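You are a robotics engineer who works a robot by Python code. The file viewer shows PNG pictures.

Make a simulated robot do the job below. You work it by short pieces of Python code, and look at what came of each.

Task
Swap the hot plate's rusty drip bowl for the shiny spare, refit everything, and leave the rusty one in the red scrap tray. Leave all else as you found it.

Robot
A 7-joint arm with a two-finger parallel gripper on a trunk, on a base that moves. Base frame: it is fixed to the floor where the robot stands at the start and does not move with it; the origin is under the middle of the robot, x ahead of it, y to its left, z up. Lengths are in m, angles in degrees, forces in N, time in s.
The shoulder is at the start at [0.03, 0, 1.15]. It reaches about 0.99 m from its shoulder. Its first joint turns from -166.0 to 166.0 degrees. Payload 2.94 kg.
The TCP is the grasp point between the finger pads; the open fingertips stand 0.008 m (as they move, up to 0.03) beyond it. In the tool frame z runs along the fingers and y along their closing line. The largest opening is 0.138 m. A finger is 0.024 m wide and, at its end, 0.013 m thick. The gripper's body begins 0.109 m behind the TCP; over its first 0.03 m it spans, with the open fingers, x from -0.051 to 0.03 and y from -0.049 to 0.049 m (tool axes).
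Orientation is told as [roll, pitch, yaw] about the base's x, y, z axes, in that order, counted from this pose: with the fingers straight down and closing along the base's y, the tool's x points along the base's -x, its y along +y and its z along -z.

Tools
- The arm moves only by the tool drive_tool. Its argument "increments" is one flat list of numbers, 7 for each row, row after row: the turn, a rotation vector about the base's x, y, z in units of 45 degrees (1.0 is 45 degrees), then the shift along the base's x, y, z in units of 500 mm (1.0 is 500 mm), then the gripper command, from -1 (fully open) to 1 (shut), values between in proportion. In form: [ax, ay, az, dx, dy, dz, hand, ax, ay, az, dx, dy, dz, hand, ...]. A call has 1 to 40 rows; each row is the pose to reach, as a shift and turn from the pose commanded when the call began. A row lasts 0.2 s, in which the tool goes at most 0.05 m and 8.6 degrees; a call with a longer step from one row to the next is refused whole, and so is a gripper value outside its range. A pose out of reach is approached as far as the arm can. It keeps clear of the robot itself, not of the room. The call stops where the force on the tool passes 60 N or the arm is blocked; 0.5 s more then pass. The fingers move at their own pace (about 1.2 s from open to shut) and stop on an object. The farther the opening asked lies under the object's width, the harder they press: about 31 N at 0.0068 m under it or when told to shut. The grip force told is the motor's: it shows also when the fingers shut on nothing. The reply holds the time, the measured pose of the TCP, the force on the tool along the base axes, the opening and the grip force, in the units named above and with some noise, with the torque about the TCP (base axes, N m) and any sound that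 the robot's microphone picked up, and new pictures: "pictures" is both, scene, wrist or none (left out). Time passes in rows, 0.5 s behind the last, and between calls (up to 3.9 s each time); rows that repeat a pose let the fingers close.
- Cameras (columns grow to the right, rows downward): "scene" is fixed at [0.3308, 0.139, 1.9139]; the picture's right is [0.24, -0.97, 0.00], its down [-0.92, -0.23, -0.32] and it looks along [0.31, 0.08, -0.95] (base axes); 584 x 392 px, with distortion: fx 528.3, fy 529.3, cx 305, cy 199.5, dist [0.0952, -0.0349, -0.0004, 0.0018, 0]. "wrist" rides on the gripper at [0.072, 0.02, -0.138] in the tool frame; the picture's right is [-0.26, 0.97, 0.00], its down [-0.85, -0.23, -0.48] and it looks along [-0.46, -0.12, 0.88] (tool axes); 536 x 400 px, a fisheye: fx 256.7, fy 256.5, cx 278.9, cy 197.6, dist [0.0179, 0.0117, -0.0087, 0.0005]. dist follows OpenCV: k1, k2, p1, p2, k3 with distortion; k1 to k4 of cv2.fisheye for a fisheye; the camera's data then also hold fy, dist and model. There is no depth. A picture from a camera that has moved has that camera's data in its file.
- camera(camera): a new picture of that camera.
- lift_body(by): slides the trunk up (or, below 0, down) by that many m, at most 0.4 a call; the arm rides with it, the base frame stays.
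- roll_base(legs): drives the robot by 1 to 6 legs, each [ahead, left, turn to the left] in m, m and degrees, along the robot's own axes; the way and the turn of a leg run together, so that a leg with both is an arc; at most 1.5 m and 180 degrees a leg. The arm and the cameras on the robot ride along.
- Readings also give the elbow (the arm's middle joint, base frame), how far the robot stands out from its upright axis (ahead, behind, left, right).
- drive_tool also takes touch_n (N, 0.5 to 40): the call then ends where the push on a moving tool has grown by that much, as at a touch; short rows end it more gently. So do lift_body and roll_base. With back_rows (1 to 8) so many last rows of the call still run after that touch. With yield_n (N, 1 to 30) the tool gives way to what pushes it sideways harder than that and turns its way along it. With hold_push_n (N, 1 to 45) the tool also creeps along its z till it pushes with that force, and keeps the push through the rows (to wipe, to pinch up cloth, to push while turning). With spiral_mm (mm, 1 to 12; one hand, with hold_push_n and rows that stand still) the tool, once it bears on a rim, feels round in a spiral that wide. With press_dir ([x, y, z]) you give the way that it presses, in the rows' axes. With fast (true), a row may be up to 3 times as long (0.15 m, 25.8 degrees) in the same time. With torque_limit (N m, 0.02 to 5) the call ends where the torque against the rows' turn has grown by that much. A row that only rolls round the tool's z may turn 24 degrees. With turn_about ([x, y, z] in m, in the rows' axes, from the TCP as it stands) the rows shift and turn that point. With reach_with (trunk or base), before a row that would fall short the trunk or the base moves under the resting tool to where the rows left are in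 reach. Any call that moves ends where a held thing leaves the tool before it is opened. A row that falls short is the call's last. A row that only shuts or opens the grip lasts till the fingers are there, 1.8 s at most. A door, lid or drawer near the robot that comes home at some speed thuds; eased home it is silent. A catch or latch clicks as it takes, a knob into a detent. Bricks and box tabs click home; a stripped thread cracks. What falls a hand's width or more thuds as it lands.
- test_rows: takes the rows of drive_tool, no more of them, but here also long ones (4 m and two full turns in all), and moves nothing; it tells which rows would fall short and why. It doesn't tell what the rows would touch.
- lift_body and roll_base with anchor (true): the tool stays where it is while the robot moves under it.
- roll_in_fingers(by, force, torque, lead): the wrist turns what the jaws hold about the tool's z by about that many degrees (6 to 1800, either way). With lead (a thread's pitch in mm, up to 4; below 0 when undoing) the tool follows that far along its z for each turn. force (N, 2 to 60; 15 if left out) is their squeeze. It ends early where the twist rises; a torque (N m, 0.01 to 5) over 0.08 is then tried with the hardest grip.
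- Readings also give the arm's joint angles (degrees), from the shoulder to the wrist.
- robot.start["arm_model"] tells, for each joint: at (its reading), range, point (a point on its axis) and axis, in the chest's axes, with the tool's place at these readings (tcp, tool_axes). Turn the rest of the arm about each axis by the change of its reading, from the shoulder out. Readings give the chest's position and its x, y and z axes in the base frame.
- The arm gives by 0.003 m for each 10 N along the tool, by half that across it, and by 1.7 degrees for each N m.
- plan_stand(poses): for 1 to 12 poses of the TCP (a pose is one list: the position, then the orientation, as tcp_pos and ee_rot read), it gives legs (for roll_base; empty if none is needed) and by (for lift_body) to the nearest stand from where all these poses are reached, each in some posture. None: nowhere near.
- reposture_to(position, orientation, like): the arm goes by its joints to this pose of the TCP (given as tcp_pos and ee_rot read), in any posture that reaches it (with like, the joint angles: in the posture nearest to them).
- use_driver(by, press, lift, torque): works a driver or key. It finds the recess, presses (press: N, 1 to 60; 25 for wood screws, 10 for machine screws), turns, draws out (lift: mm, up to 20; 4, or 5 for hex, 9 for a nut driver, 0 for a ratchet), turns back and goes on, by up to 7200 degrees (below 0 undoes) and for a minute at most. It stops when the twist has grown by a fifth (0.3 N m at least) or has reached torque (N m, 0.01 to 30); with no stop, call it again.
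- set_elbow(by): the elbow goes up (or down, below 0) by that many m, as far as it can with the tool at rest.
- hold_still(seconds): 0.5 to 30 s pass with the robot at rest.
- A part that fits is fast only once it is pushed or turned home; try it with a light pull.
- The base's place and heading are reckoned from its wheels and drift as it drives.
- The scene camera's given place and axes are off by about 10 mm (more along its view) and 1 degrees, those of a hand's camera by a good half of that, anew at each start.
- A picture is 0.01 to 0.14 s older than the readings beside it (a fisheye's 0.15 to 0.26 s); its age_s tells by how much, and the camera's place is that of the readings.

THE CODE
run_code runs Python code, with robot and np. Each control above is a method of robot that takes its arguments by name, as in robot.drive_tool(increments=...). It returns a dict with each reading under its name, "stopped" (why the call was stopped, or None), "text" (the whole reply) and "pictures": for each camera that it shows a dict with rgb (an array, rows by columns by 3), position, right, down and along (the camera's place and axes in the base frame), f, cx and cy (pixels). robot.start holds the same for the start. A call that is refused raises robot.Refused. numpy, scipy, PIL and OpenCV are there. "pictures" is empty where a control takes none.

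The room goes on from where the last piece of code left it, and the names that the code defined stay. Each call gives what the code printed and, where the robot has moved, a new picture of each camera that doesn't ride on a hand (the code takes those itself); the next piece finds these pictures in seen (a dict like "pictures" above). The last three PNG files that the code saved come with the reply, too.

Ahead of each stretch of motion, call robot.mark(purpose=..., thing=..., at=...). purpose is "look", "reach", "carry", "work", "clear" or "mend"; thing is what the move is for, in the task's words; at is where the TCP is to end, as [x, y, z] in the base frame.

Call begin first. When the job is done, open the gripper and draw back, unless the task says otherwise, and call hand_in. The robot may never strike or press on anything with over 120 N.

Request:
begin()

```text
The code runs in /workdir/runs/start0.
time_s: 0.0
tcp_pos: [0.3614, -0.3612, 1.0135]
ee_rot: [-0.1, 0.0, -0.1]
wrist_force: [0.4, 0.5, 0.1]
wrist_torque: [0.01, 0.01, 0.0]
width: 0.138
grasp_force: 0.1
joint angles: [83.3, 33.6, 48.1, 100.2, -28.7, 59.3, -24.7]
elbow: [0.0806, -0.2139, 1.4375]
trunk travel left (down, up): [-0.371, 0.083]
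robot x, y, heading: [-0.0004, -0.0022, -0.2]
stands out: [0.412, 0.283, 0.283, 0.455]
chest position: [0.0002, 0.0006, 1.1491]
chest axes: [[1.0, 0.0, 0.0], [0.0, 1.0, 0.0], [0.0, 0.0, 1.0]]
at 0 s; pictures: scene
```

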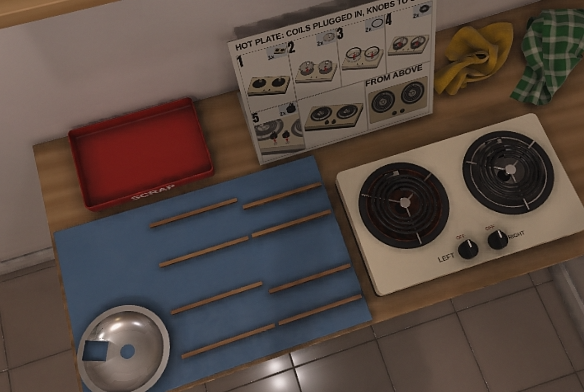

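```python
from PIL import Image
import cv2, json
print(robot.start.keys())
print(robot.start['text'])
print(robot.start['arm_model'])
s=robot.camera(camera='scene')
p=s['pictures']['scene']
print({k:v for k,v in p.items() if k!='rgb'})
S0=p
Image.fromarray(p['rgb']).resize((584*3,392*3),Image.LANCZOS).save('s.png')
w=robot.camera(camera='wrist')['pictures']['wrist']
print({k:v for k,v in w.items() if k!='rgb'})
W0=w
Image.fromarray(w['rgb']).resize((536*3,400*3),Image.LANCZOS).save('w.png')
Image.fromarray(p['rgb'][0:175,220:445]).resize((225*7,175*7),Image.LANCZOS).save('c.png')
```

```text
dict_keys(['stopped', 'text', 'time_s', 'tcp_pos', 'ee_rot', 'wrist_force', 'wrist_torque', 'width', 'grasp_force', 'joint angles', 'elbow', 'trunk travel left (down, up)', 'robot x, y, heading', 'stands out', 'chest position', 'chest axes', 'pictures', 'arm_model'])
time_s: 0.0
tcp_pos: [0.3614, -0.3612, 1.0135]
ee_rot: [-0.1, 0.0, -0.1]
wrist_force: [0.4, 0.5, 0.1]
wrist_torque: [0.01, 0.01, 0.0]
width: 0.138
grasp_force: 0.1
joint angles: [83.3, 33.6, 48.1, 100.2, -28.7, 59.3, -24.7]
elbow: [0.0806, -0.2139, 1.4375]
trunk travel left (down, up): [-0.371, 0.083]
robot x, y, heading: [-0.0004, -0.0022, -0.2]
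stands out: [0.412, 0.283, 0.283, 0.455]
chest position: [0.0002, 0.0006, 1.1491]
chest axes: [[1.0, 0.0, 0.0], [0.0, 1.0, 0.0], [0.0, 0.0, 1.0]]
{'at': [83.27, 33.59, 48.09, 100.18, -28.73, 59.28, -24.75], 'range': [[-164.0, 164.0], [-84.0, 118.0], [-147.0, 147.0], [2.0, 147.0], [-164.0, 164.0], [-115.0, 115.0], [-172.0, 172.0]], 'point': [[0.03, 0.0, -0.14], [0.03, 0.0, 0.0], [0.037, -0.0594, 0.09], [0.0809, -0.2137, 0.2872], [0.1753, -0.2755, 0.2558], [0.361, -0.3614, 0.1342], [0.3609, -0.3615, 0.0642]], 'axis': [[0.0, 0.0, -1.0], [0.9931, 0.1173, 0.0], [0.0649, -0.5495, 0.833], [0.5907, 0.6939, 0.4117], [0.7801, -0.3609, -0.511], [0.419, 0.908, -0.0017], [-0.0008, -0.0015, -1.0]], 'slides': [False, False, False, False, False, False, False], 'tcp': [0.3608, -0.3618, -0.1378], 'tool_axes': [[-1.0, 0.0004, 0.0008], [0.0004, 1.0, -0.0015], [-0.0008, -0.0015, -1.0]]}
{'position': array([0.3308, 0.139 , 1.9139]), 'right': array([ 0.2374, -0.9714,  0.    ]), 'down': array([-0.9212, -0.2251, -0.3172]), 'along': array([ 0.3082,  0.0753, -0.9483]), 'f': 528.3, 'cx': 305.0, 'cy': 199.5, 'fy': 529.3, 'dist': array([ 0.0952, -0.0349, -0.0004,  0.0018,  0.    ]), 'model': 'radial', 'age_s': 0.11}
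{'position': array([ 0.2871, -0.3426,  1.1509]), 'right': array([ 0.2624,  0.965 , -0.0015]), 'down': array([ 0.8492, -0.2301,  0.4754]), 'along': array([ 0.4584, -0.126 , -0.8798]), 'f': 256.7, 'cx': 278.9, 'cy': 197.6, 'fy': 256.5, 'dist': array([ 0.0179,  0.0117, -0.0087,  0.0005]), 'model': 'fisheye', 'age_s': 0.261}
at 0 s; pictures: s.png, w.png, c.png
```

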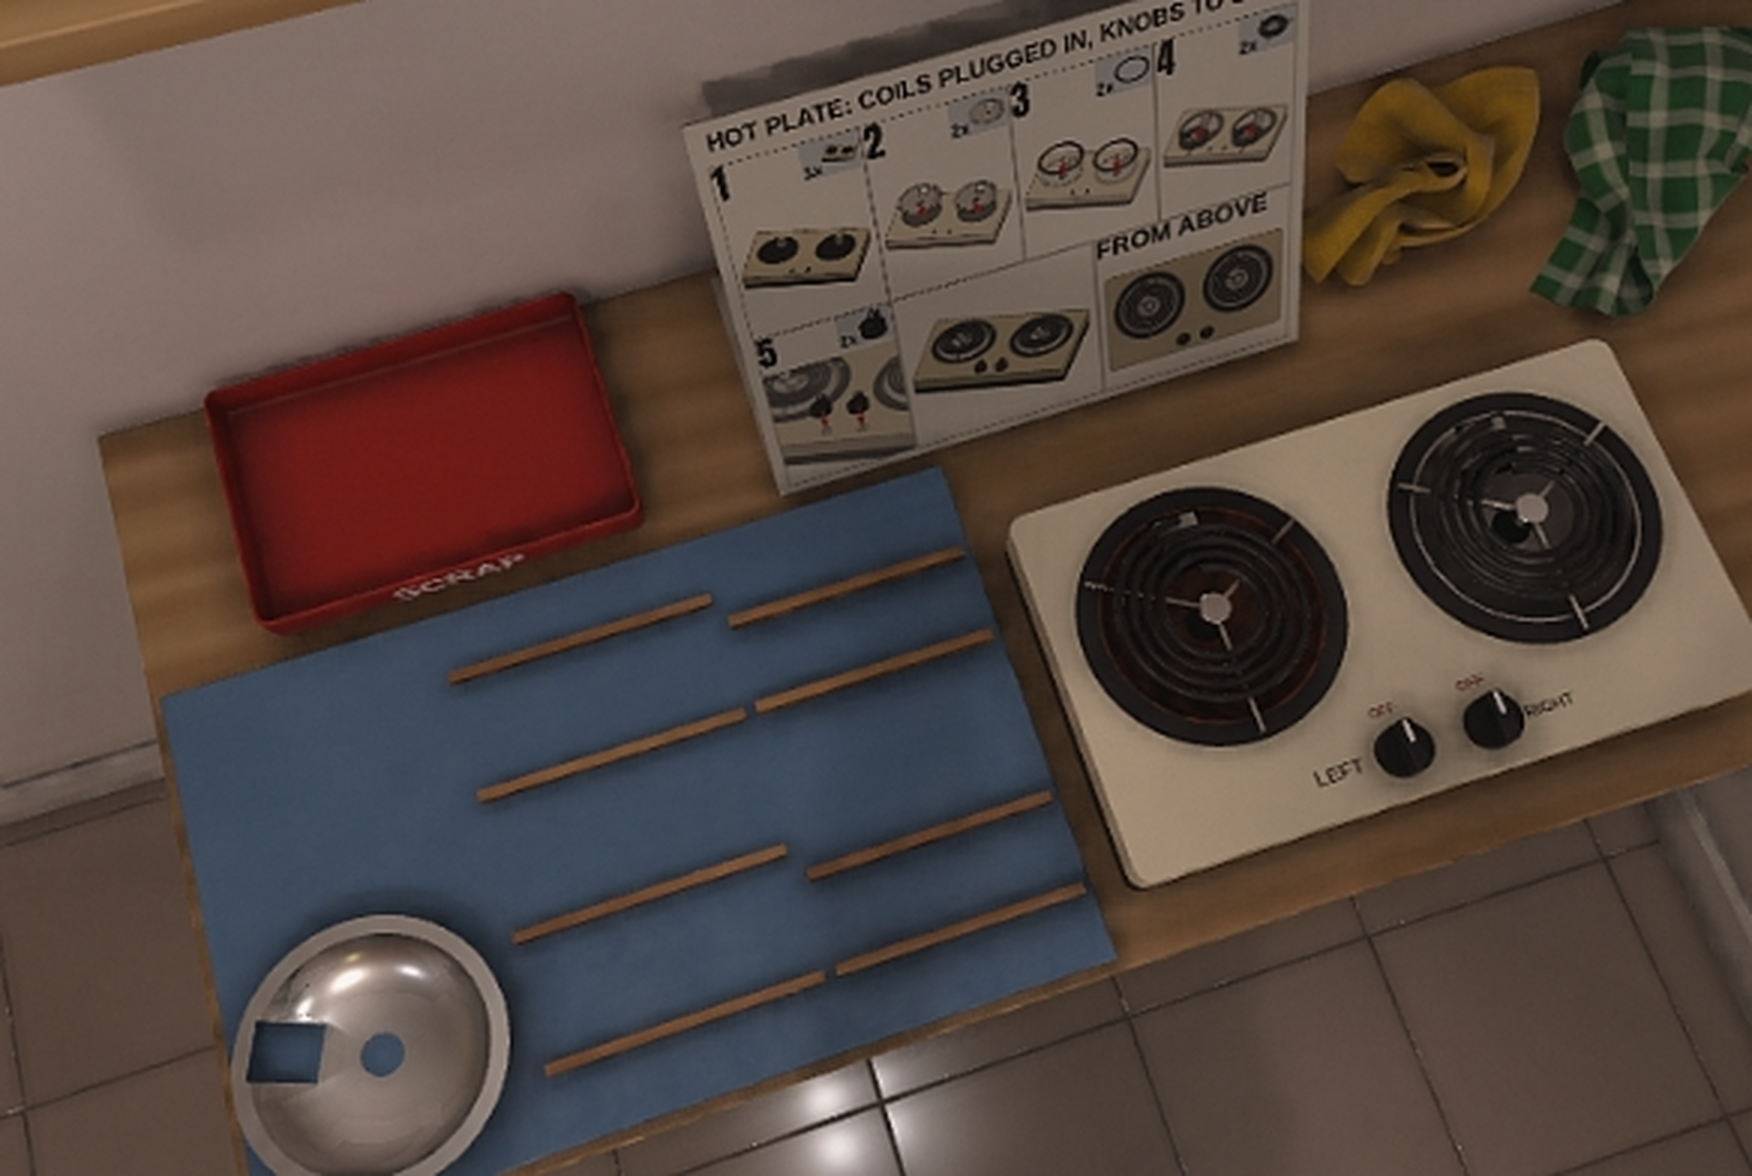

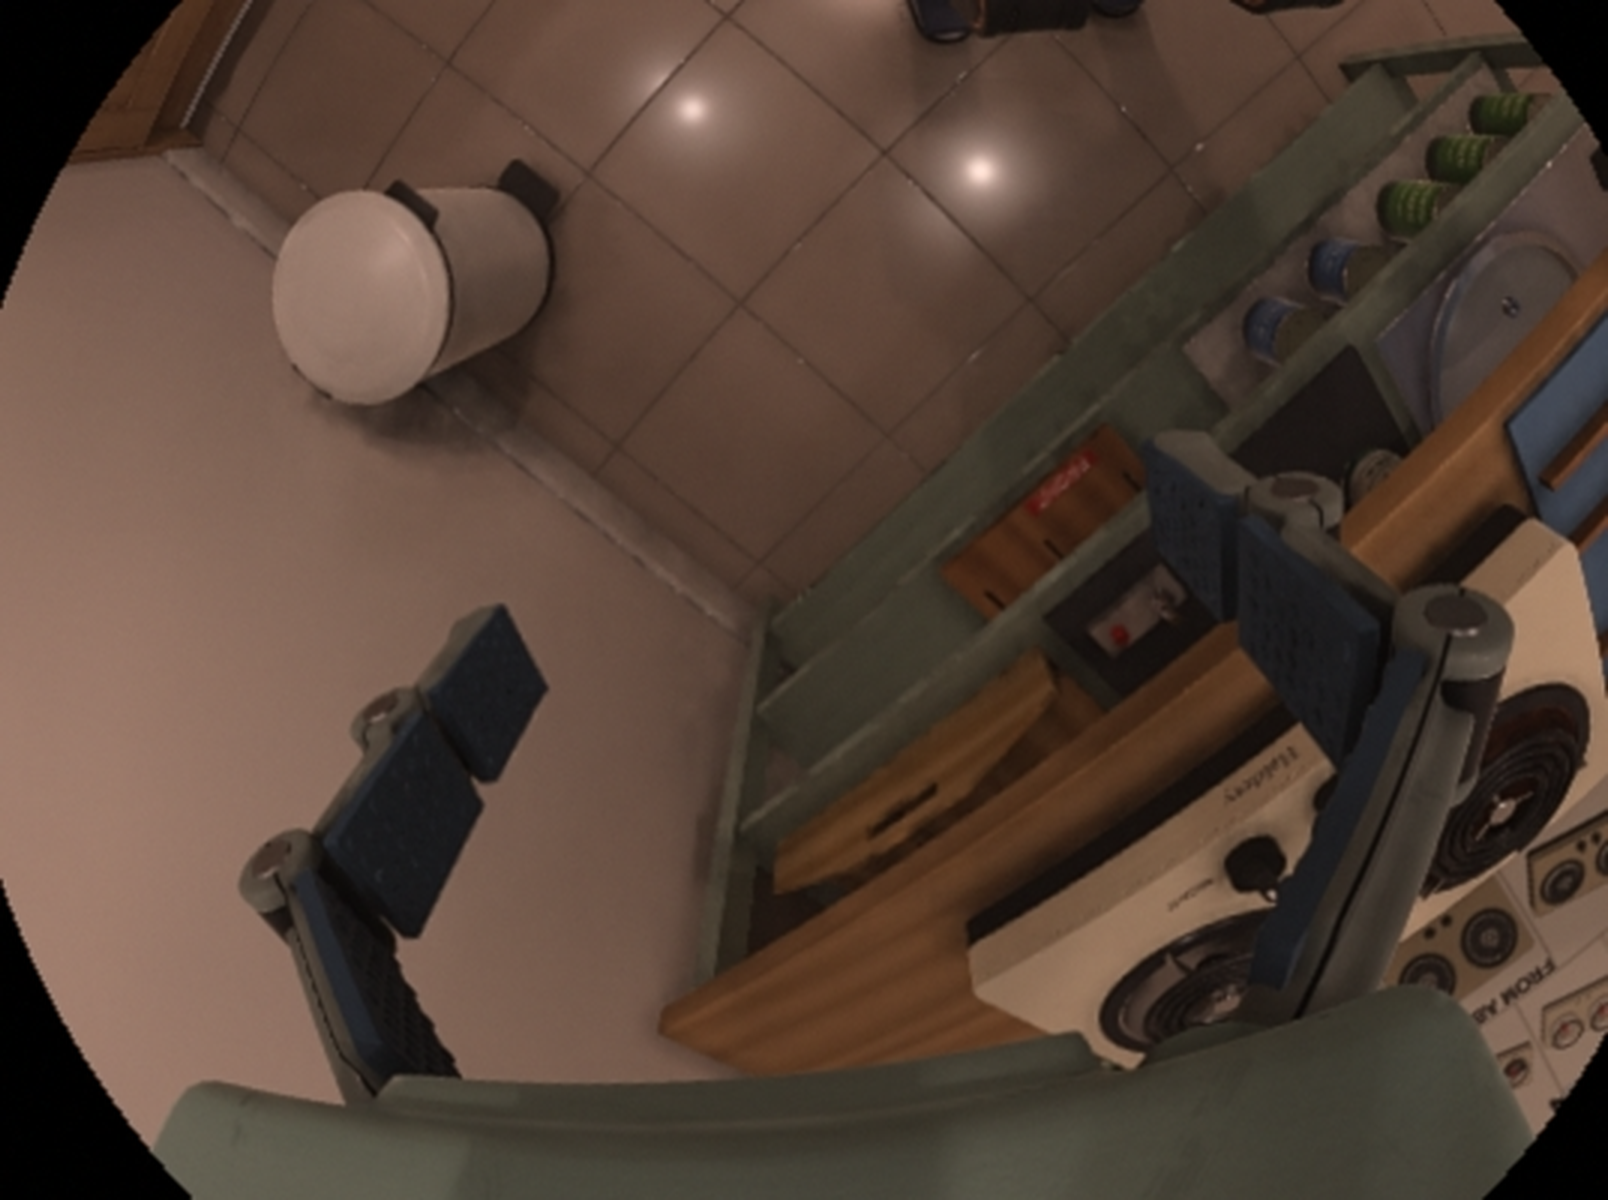

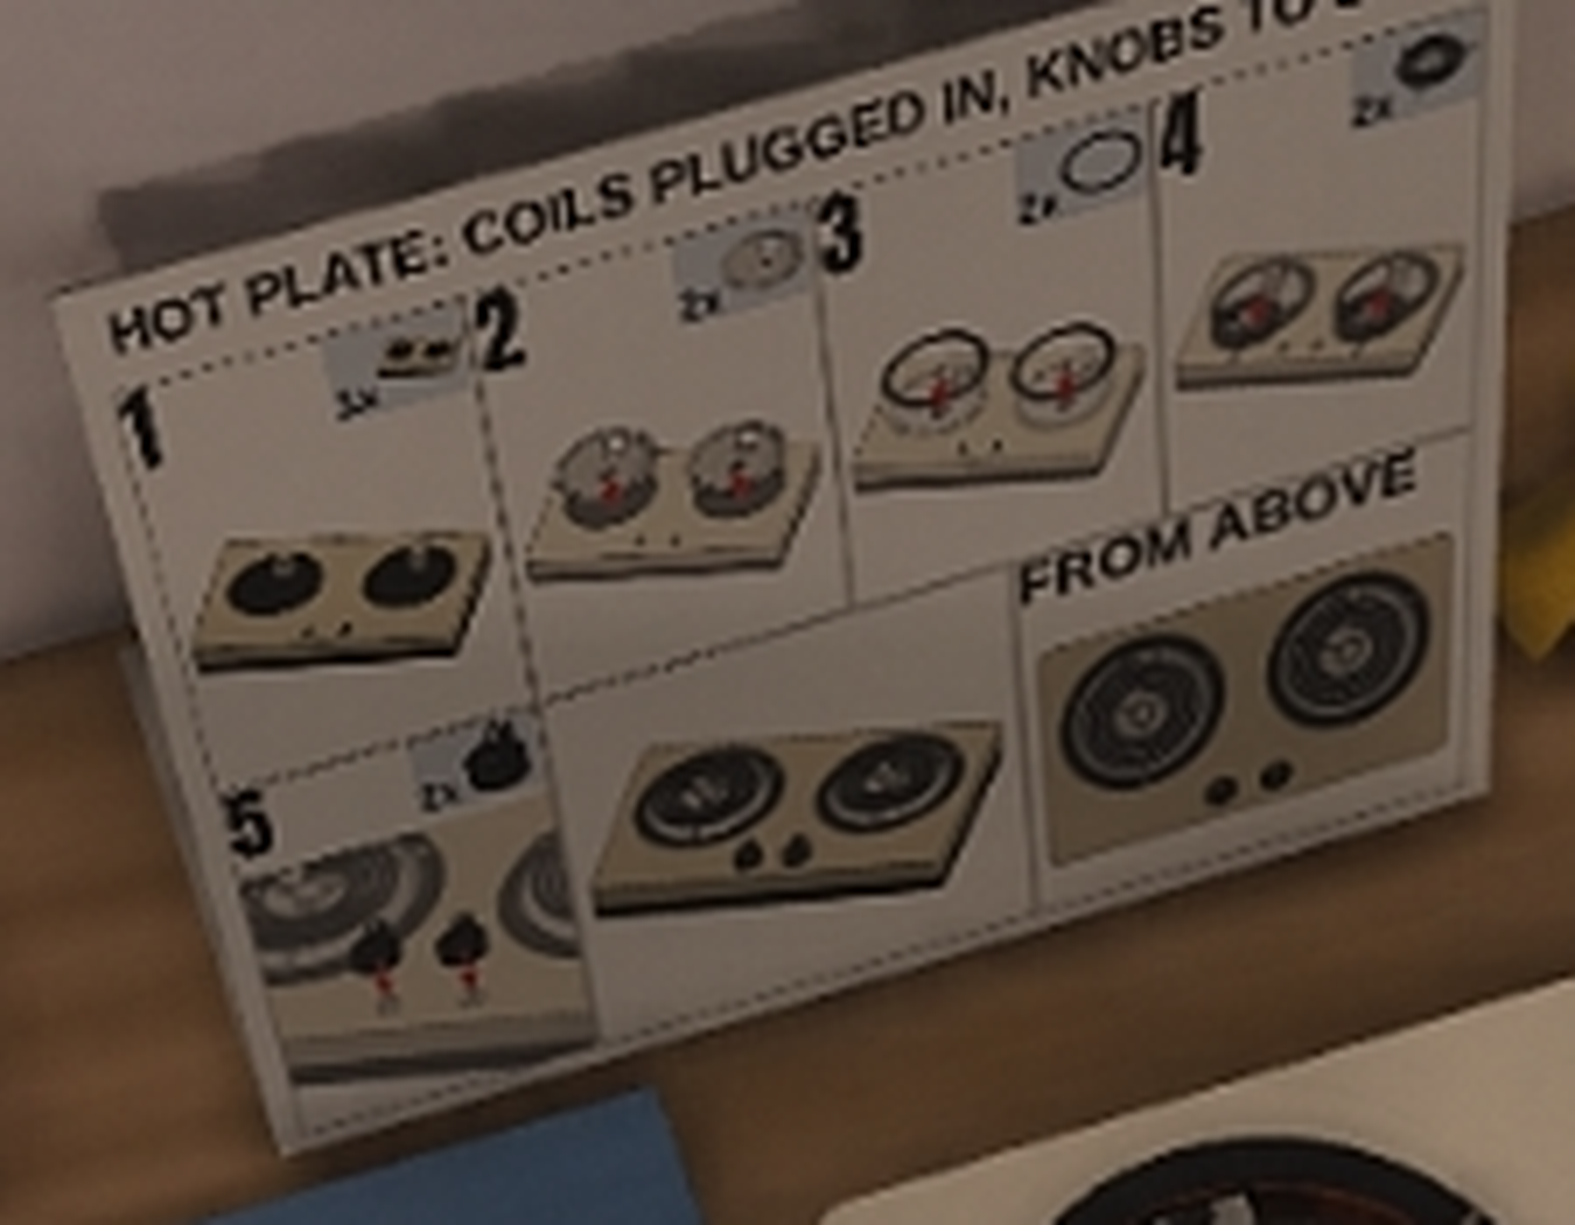

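```python
def avg(cam,n=6):
    ps=[robot.camera(camera=cam)['pictures'][cam] for _ in range(n)]
    p=dict(ps[-1]); p['rgb']=np.mean([q['rgb'].astype(float) for q in ps],0)
    for k in ['position','right','down','along']:
        p[k]=np.mean([q[k] for q in ps],0)
    return p
def crop(p,x0,y0,x1,y1,sc,name,gamma=0.7,grid=None,gain=1.0):
    a=np.clip((np.clip(p['rgb'][y0:y1,x0:x1]*gain,0,255)/255.)**gamma*255,0,255).astype(np.float32)
    a=np.clip(cv2.resize(a,None,fx=sc,fy=sc,interpolation=cv2.INTER_CUBIC),0,255).astype(np.uint8)
    if grid:
        for x in range((x0//grid+1)*grid,x1,grid):
            X=int((x-x0+.5)*sc); cv2.line(a,(X,0),(X,10),(0,255,0),1); cv2.putText(a,str(x),(X-12,24),0,0.42,(0,255,0),1)
        for y in range((y0//grid+1)*grid,y1,grid):
            Y=int((y-y0+.5)*sc); cv2.line(a,(0,Y),(10,Y),(0,255,0),1); cv2.putText(a,str(y),(12,Y+4),0,0.42,(0,255,0),1)
    Image.fromarray(a).save(name); return a
S0=avg('scene',10); W0=avg('wrist',6)
crop(S0,345,150,465,262,11,'a.png',0.55,10)
crop(S0,450,118,570,230,11,'b.png',0.55,10)
crop(S0,65,290,185,392,11,'c.png',0.8,10)
```

```text
at 0 s; pictures: a.png, b.png, c.png
```

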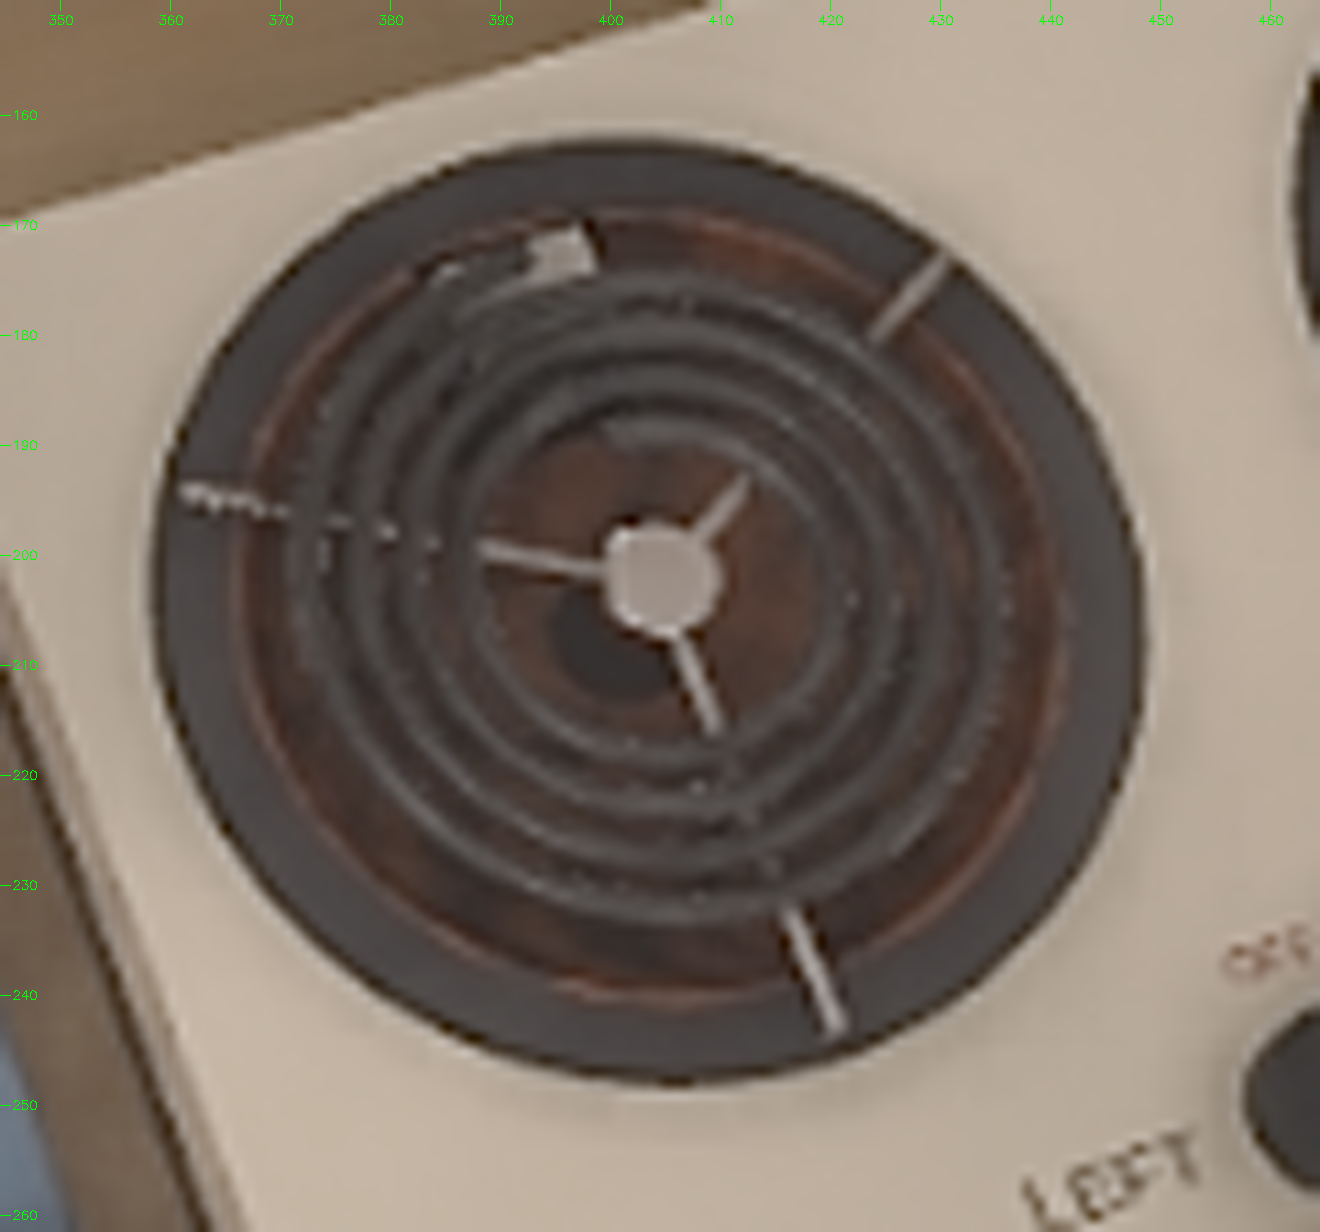

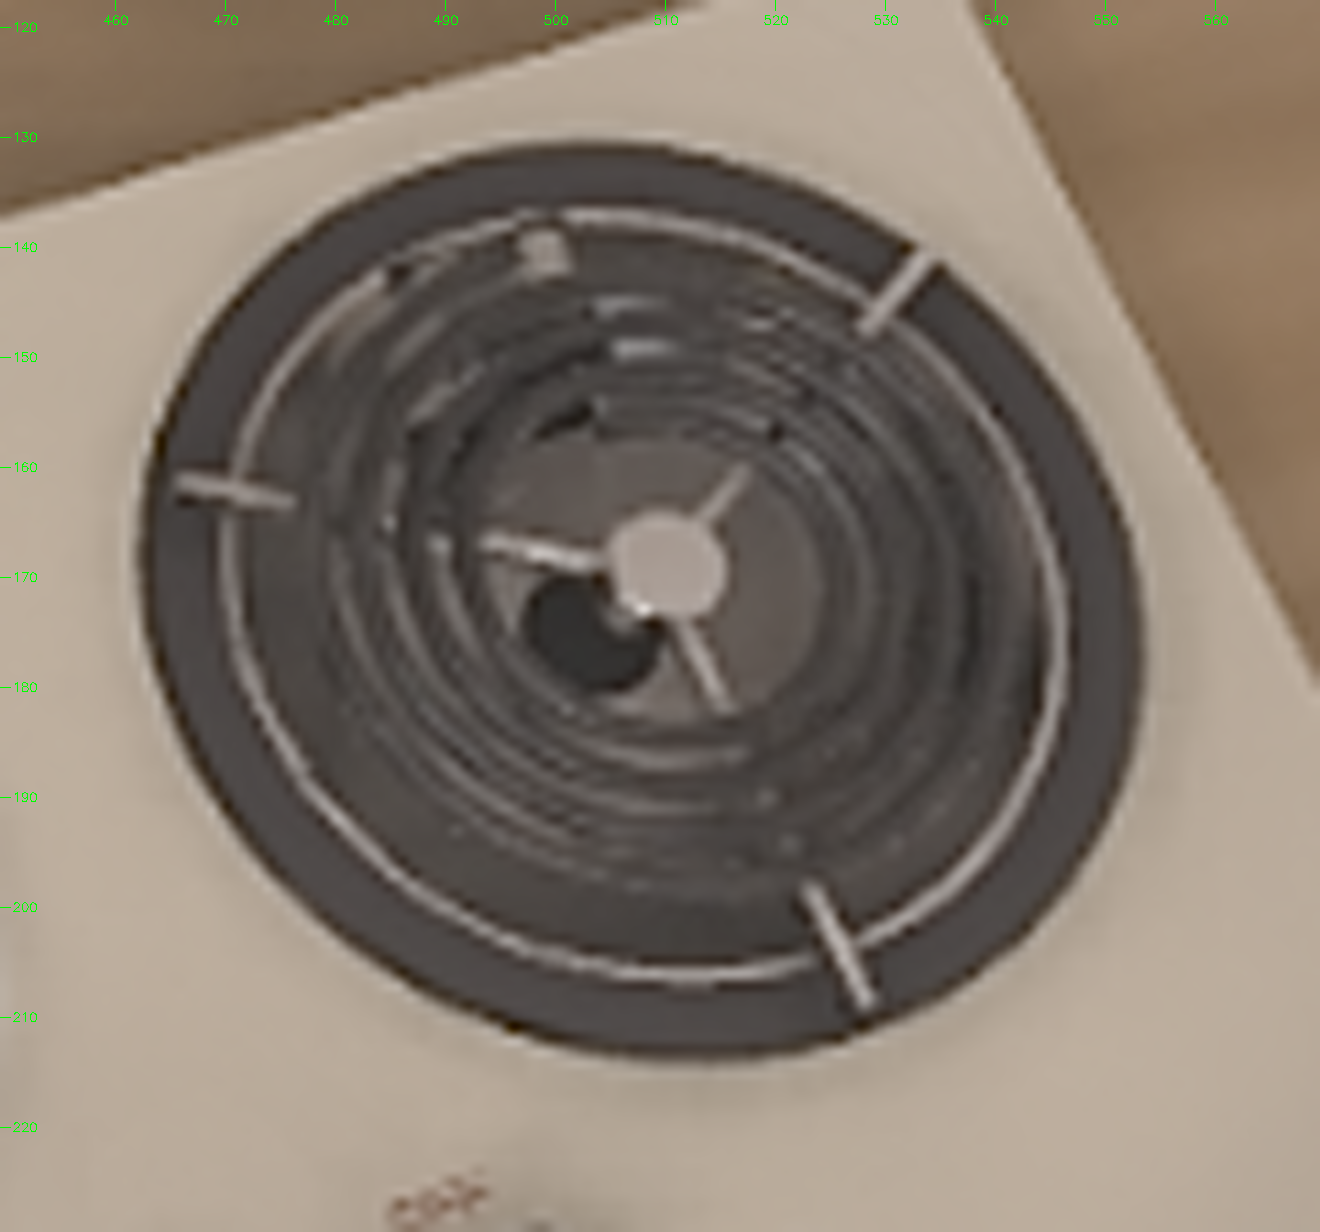

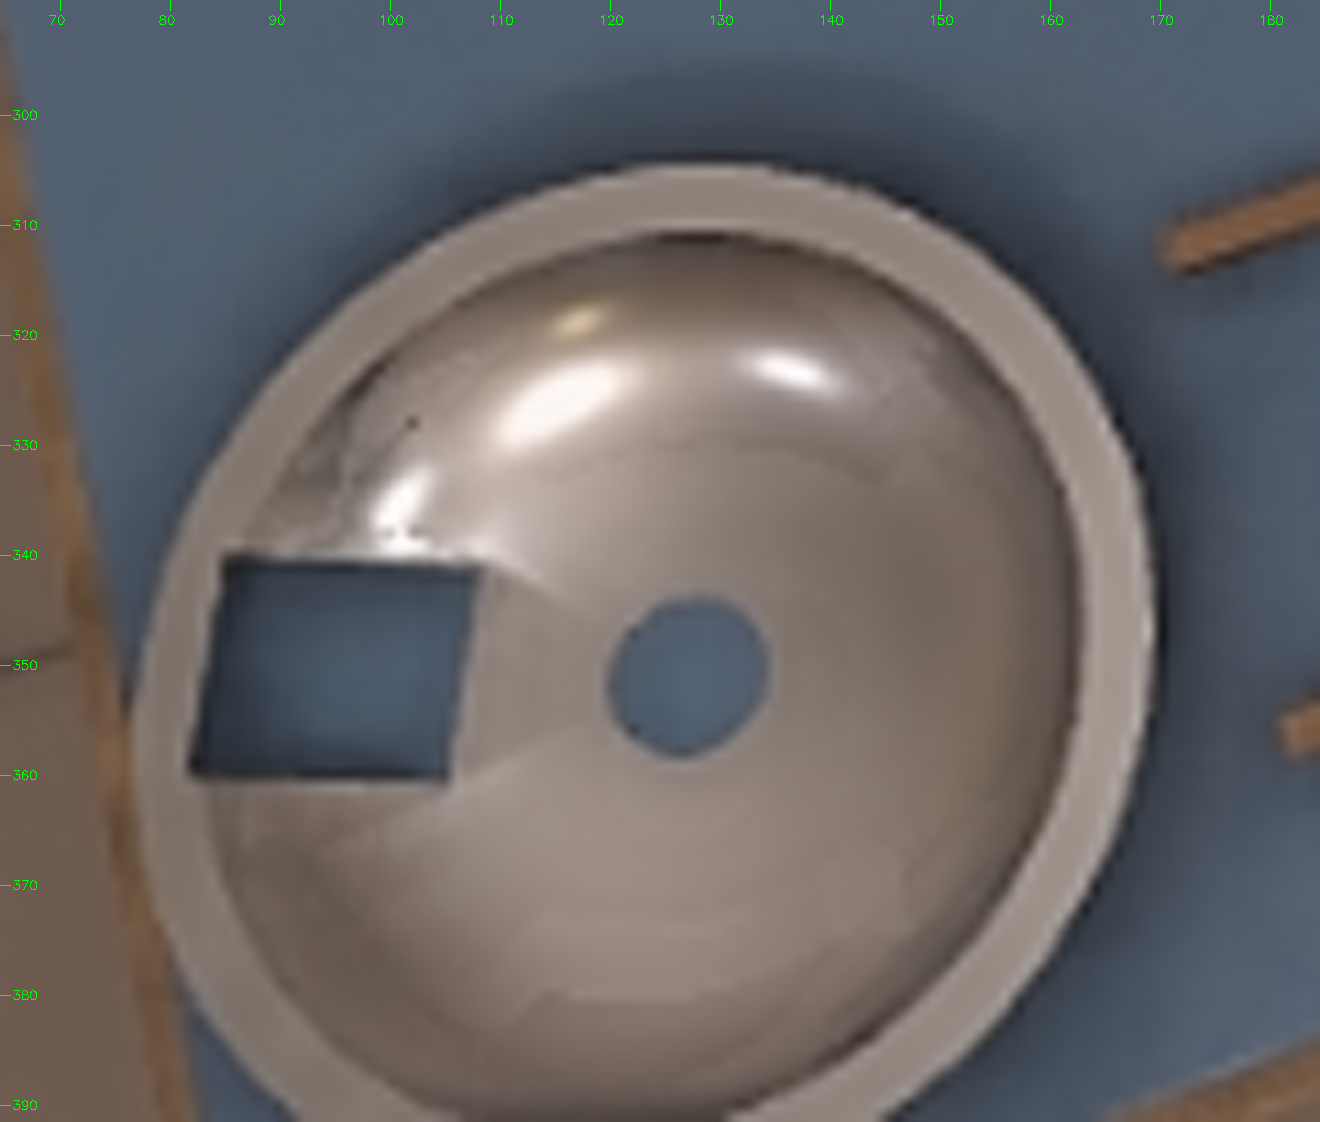

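```python
crop(S0,380,0,440,65,20,'a.png',0.6,10,1.3)
crop(W0,400,190,536,330,9,'b.png',0.6,10,1.2)
crop(W0,310,250,450,360,9,'c.png',0.6,10,1.2)
```

```text
at 0 s; pictures: a.png, b.png, c.png
```

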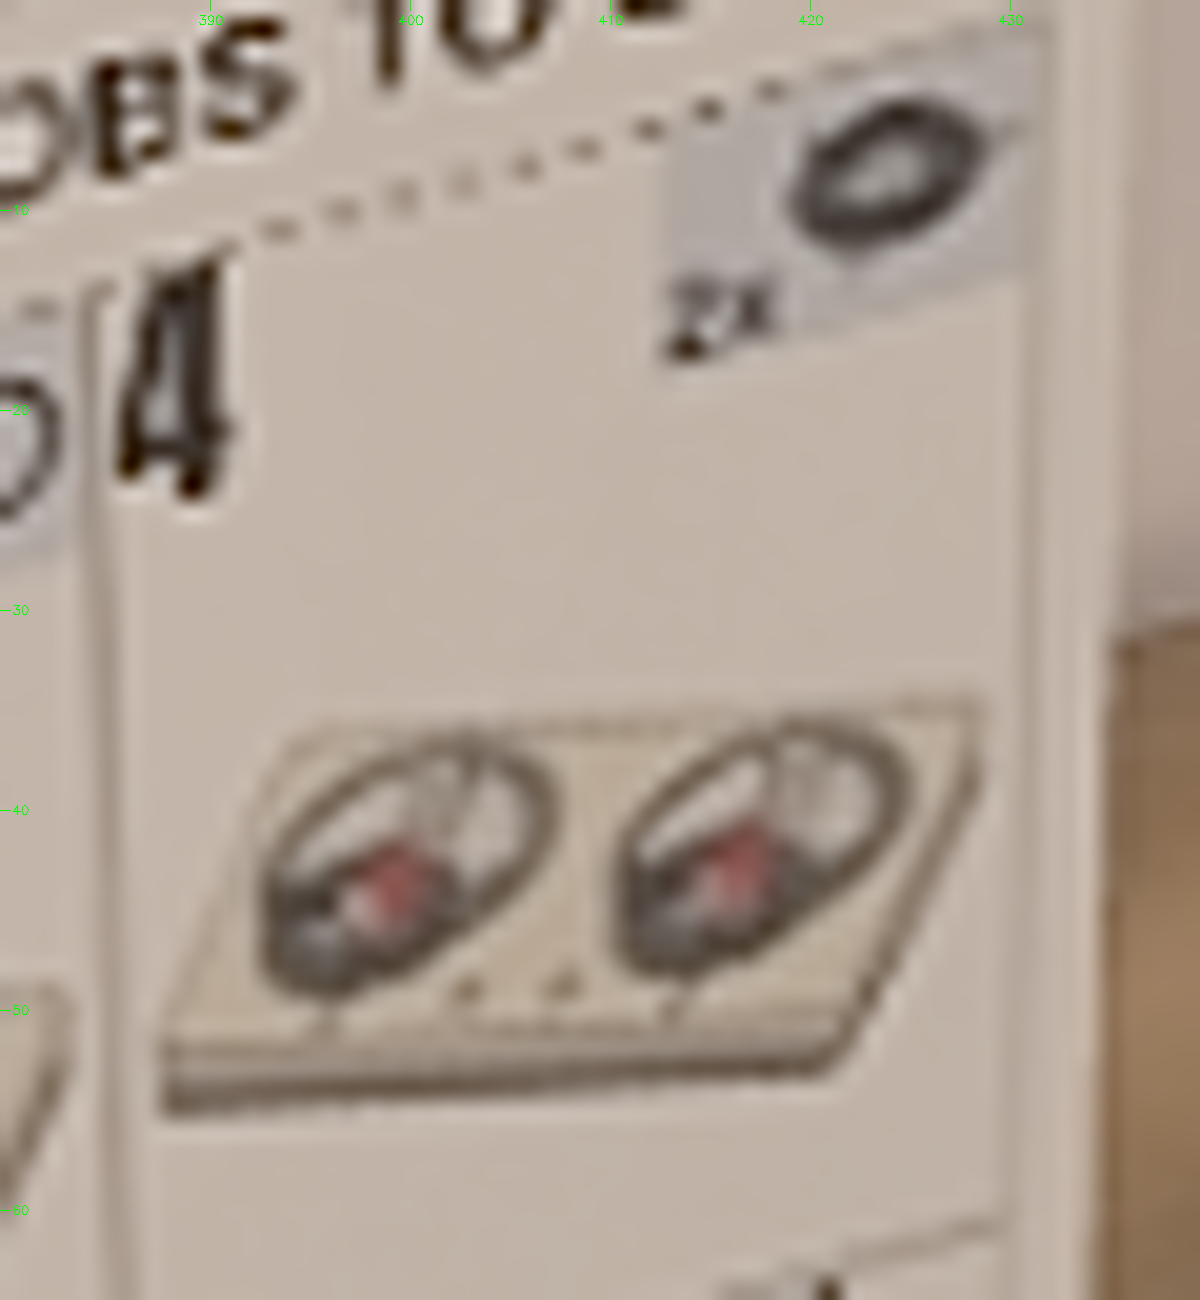

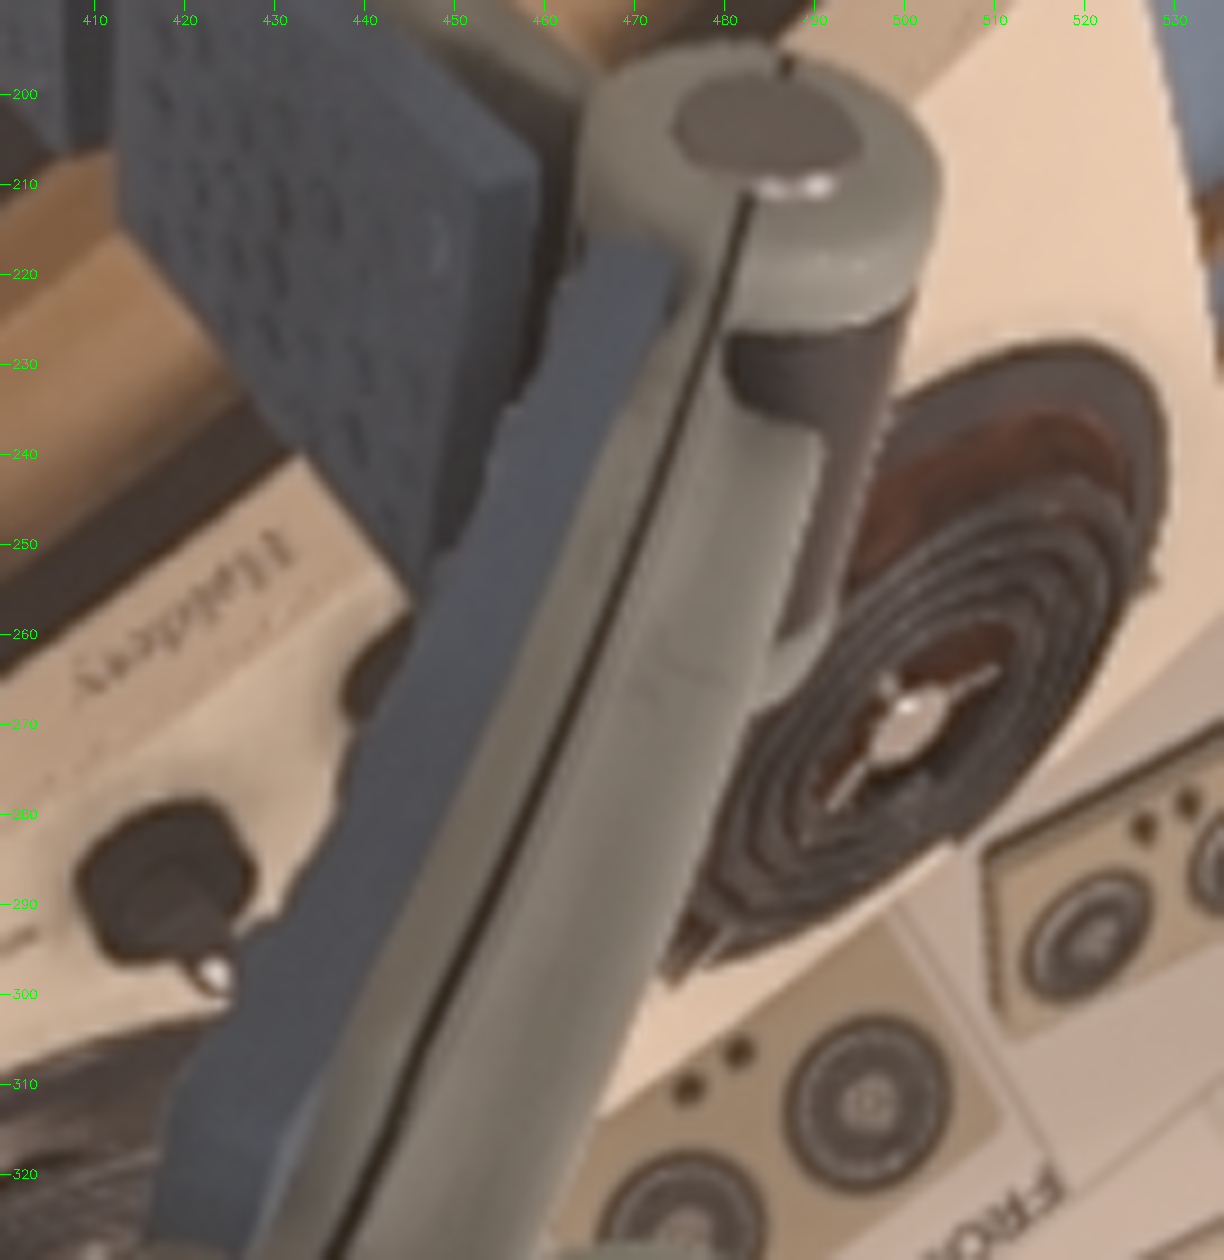

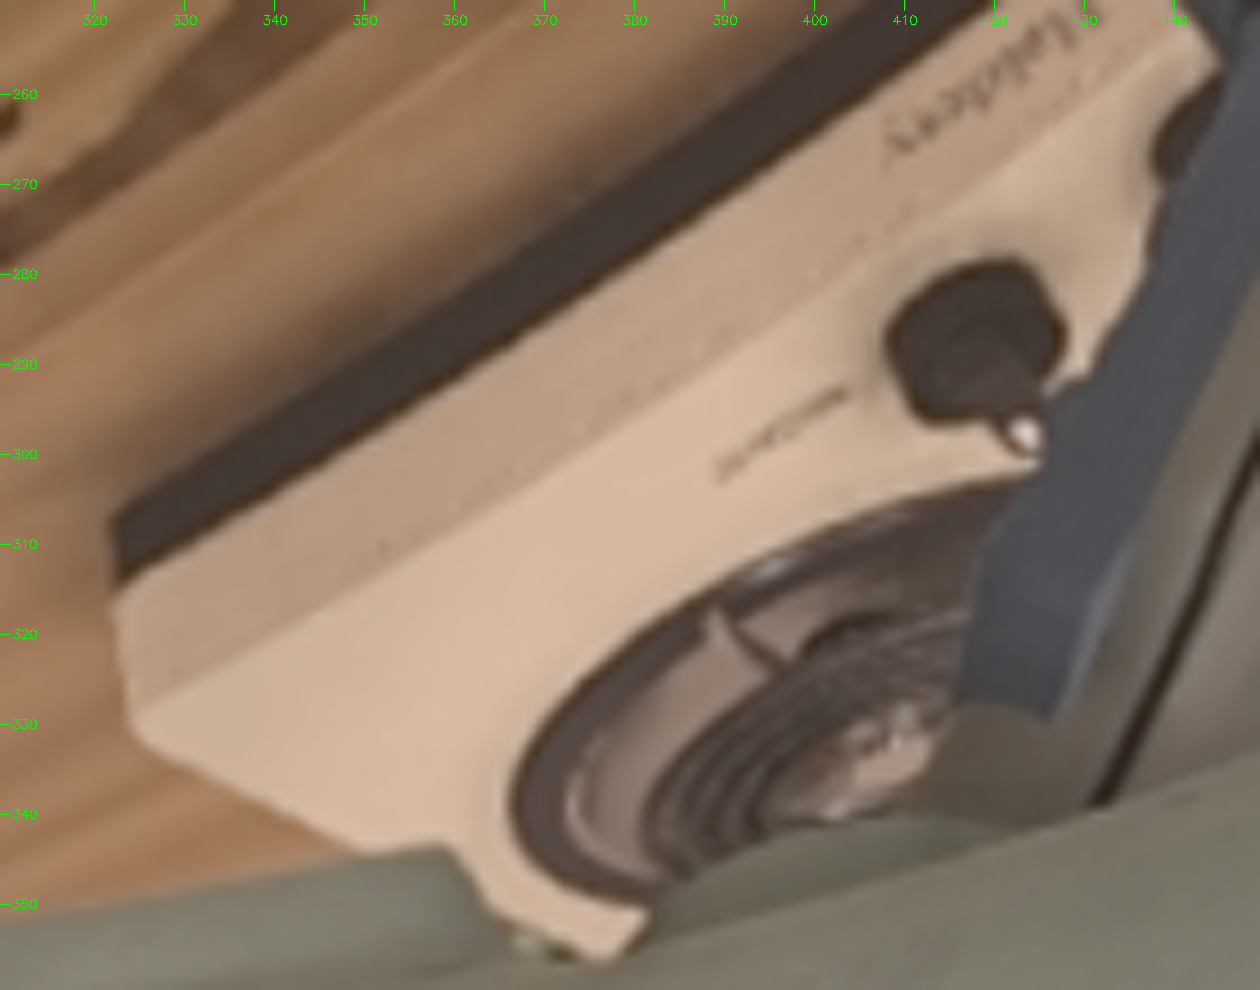

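```python
from scipy.spatial.transform import Rotation as Rot
from scipy.optimize import least_squares
np.set_printoptions(precision=4,suppress=True,linewidth=160)
def Kof(p): return np.array([[p['f'],0,p['cx']],[0,p['fy'],p['cy']],[0,0,1.]])
def Rof(p):
    M=np.stack([p['right'],p['down'],p['along']],1); u,s,vt=np.linalg.svd(M); return u@vt
def rays(p,uv):
    uv=np.array(uv,float).reshape(-1,1,2)
    if p['model']=='fisheye': n=cv2.fisheye.undistortPoints(uv,Kof(p),np.array(p['dist']))
    else: n=cv2.undistortPoints(uv,Kof(p),np.array(p['dist']))
    n=n.reshape(-1,2); d=np.c_[n,np.ones(len(n))]@Rof(p).T
    return d/np.linalg.norm(d,axis=1)[:,None]
def onz(p,uv,z):
    d=rays(p,uv); t=(z-p['position'][2])/d[:,2]; return (p['position']+d*t[:,None]).squeeze()
def proj(p,X):
    X=np.array(X,float).reshape(-1,3); c=(X-p['position'])@Rof(p); k=p['dist']
    if p['model']=='fisheye':
        r=np.hypot(c[:,0],c[:,1])+1e-12; th=np.arctan2(r,c[:,2]); td=th*(1+k[0]*th**2+k[1]*th**4+k[2]*th**6+k[3]*th**8)
        x=c[:,0]/r*td; y=c[:,1]/r*td
    else:
        a=c[:,0]/c[:,2]; b=c[:,1]/c[:,2]; r2=a*a+b*b; g=1+k[0]*r2+k[1]*r2*r2+k[4]*r2**3
        x=a*g+2*k[2]*a*b+k[3]*(r2+2*a*a); y=b*g+k[2]*(r2+2*b*b)+2*k[3]*a*b
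    return np.c_[p['f']*x+p['cx'],p['fy']*y+p['cy']]
def tri(*obs):
    A=np.zeros((3,3)); b=np.zeros(3); L=[]
    for p,uv in obs:
        d=rays(p,uv)[0]; M=np.eye(3)-np.outer(d,d); A+=M; b+=M@p['position']; L.append((M,p['position']))
    X=np.linalg.solve(A,b); return X,np.array([np.linalg.norm(M@(X-o)) for M,o in L])
def ortho(p,cx,cy,z,hx,hy,res,name=None,gamma=0.6,gain=1.1,grid=0.01):
    # image up=+x, left=+y
    xs=np.arange(cx+hx,cx-hx,-res); ys=np.arange(cy+hy,cy-hy,-res)
    X,Y=np.meshgrid(xs,ys,indexing='ij'); uv=proj(p,np.c_[X.ravel(),Y.ravel(),np.full(X.size,z)]).astype(np.float32)
    a=cv2.remap(p['rgb'].astype(np.float32),uv[:,0].reshape(X.shape),uv[:,1].reshape(X.shape),cv2.INTER_CUBIC)
    a=np.ascontiguousarray((np.clip(a*gain/255,0,1)**gamma*255).astype(np.uint8))
    if grid:
        for x in np.arange(np.ceil((cx-hx)/grid)*grid,cx+hx,grid):
            r=int(round((xs[0]-x)/res)); cv2.line(a,(0,r),(10,r),(0,255,0),1); cv2.putText(a,'%.2f'%x,(12,r+4),0,0.4,(0,255,0),1)
            for y in np.arange(np.ceil((cy-hy)/grid)*grid,cy+hy,grid):
                c=int(round((ys[0]-y)/res)); cv2.circle(a,(c,r),1,(0,255,0),-1)
        for y in np.arange(np.ceil((cy-hy)/grid)*grid,cy+hy,grid):
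            c=int(round((ys[0]-y)/res)); cv2.line(a,(c,0),(c,10),(0,255,0),1); cv2.putText(a,'%.2f'%y,(c-16,24),0,0.4,(0,255,0),1)
    if name: Image.fromarray(a).save(name)
    return a
print('hubL',tri((S0,(404.6,202.2)),(W0,(500.5,270))))
print('hubR',tri((S0,(510.2,169.2)),(W0,(408.5,334))))
print('armR front',tri((S0,(528.3,208.7)),(W0,(388.8,318.5))))
print('mat corner',tri((S0,(371.5,319)),(W0,(503,141.5))))
print('slat end',tri((S0,(361,296)),(W0,(516,161))))
```

```text
hubL (array([0.7126, 0.0193, 0.8777]), array([0.0026, 0.0026]))
hubR (array([ 0.8408, -0.1858,  0.872 ]), array([0.0079, 0.0079]))
armR front (array([ 0.7668, -0.2341,  0.8606]), array([0.0068, 0.0068]))
mat corner (array([0.4709, 0.0343, 0.7953]), array([0.0039, 0.0039]))
slat end (array([0.5102, 0.0654, 0.8089]), array([0.0031, 0.0031]))
at 0 s; pictures: none, as the robot has not moved
```

```python
ortho(S0,0.68,0.2,0.80,0.55,0.65,0.0009,'a.png',grid=0.1)
ortho(S0,0.74,-0.08,0.86,0.25,0.28,0.0004,'b.png',grid=0.05)
```

```text
at 0 s; pictures: a.png, b.png
```

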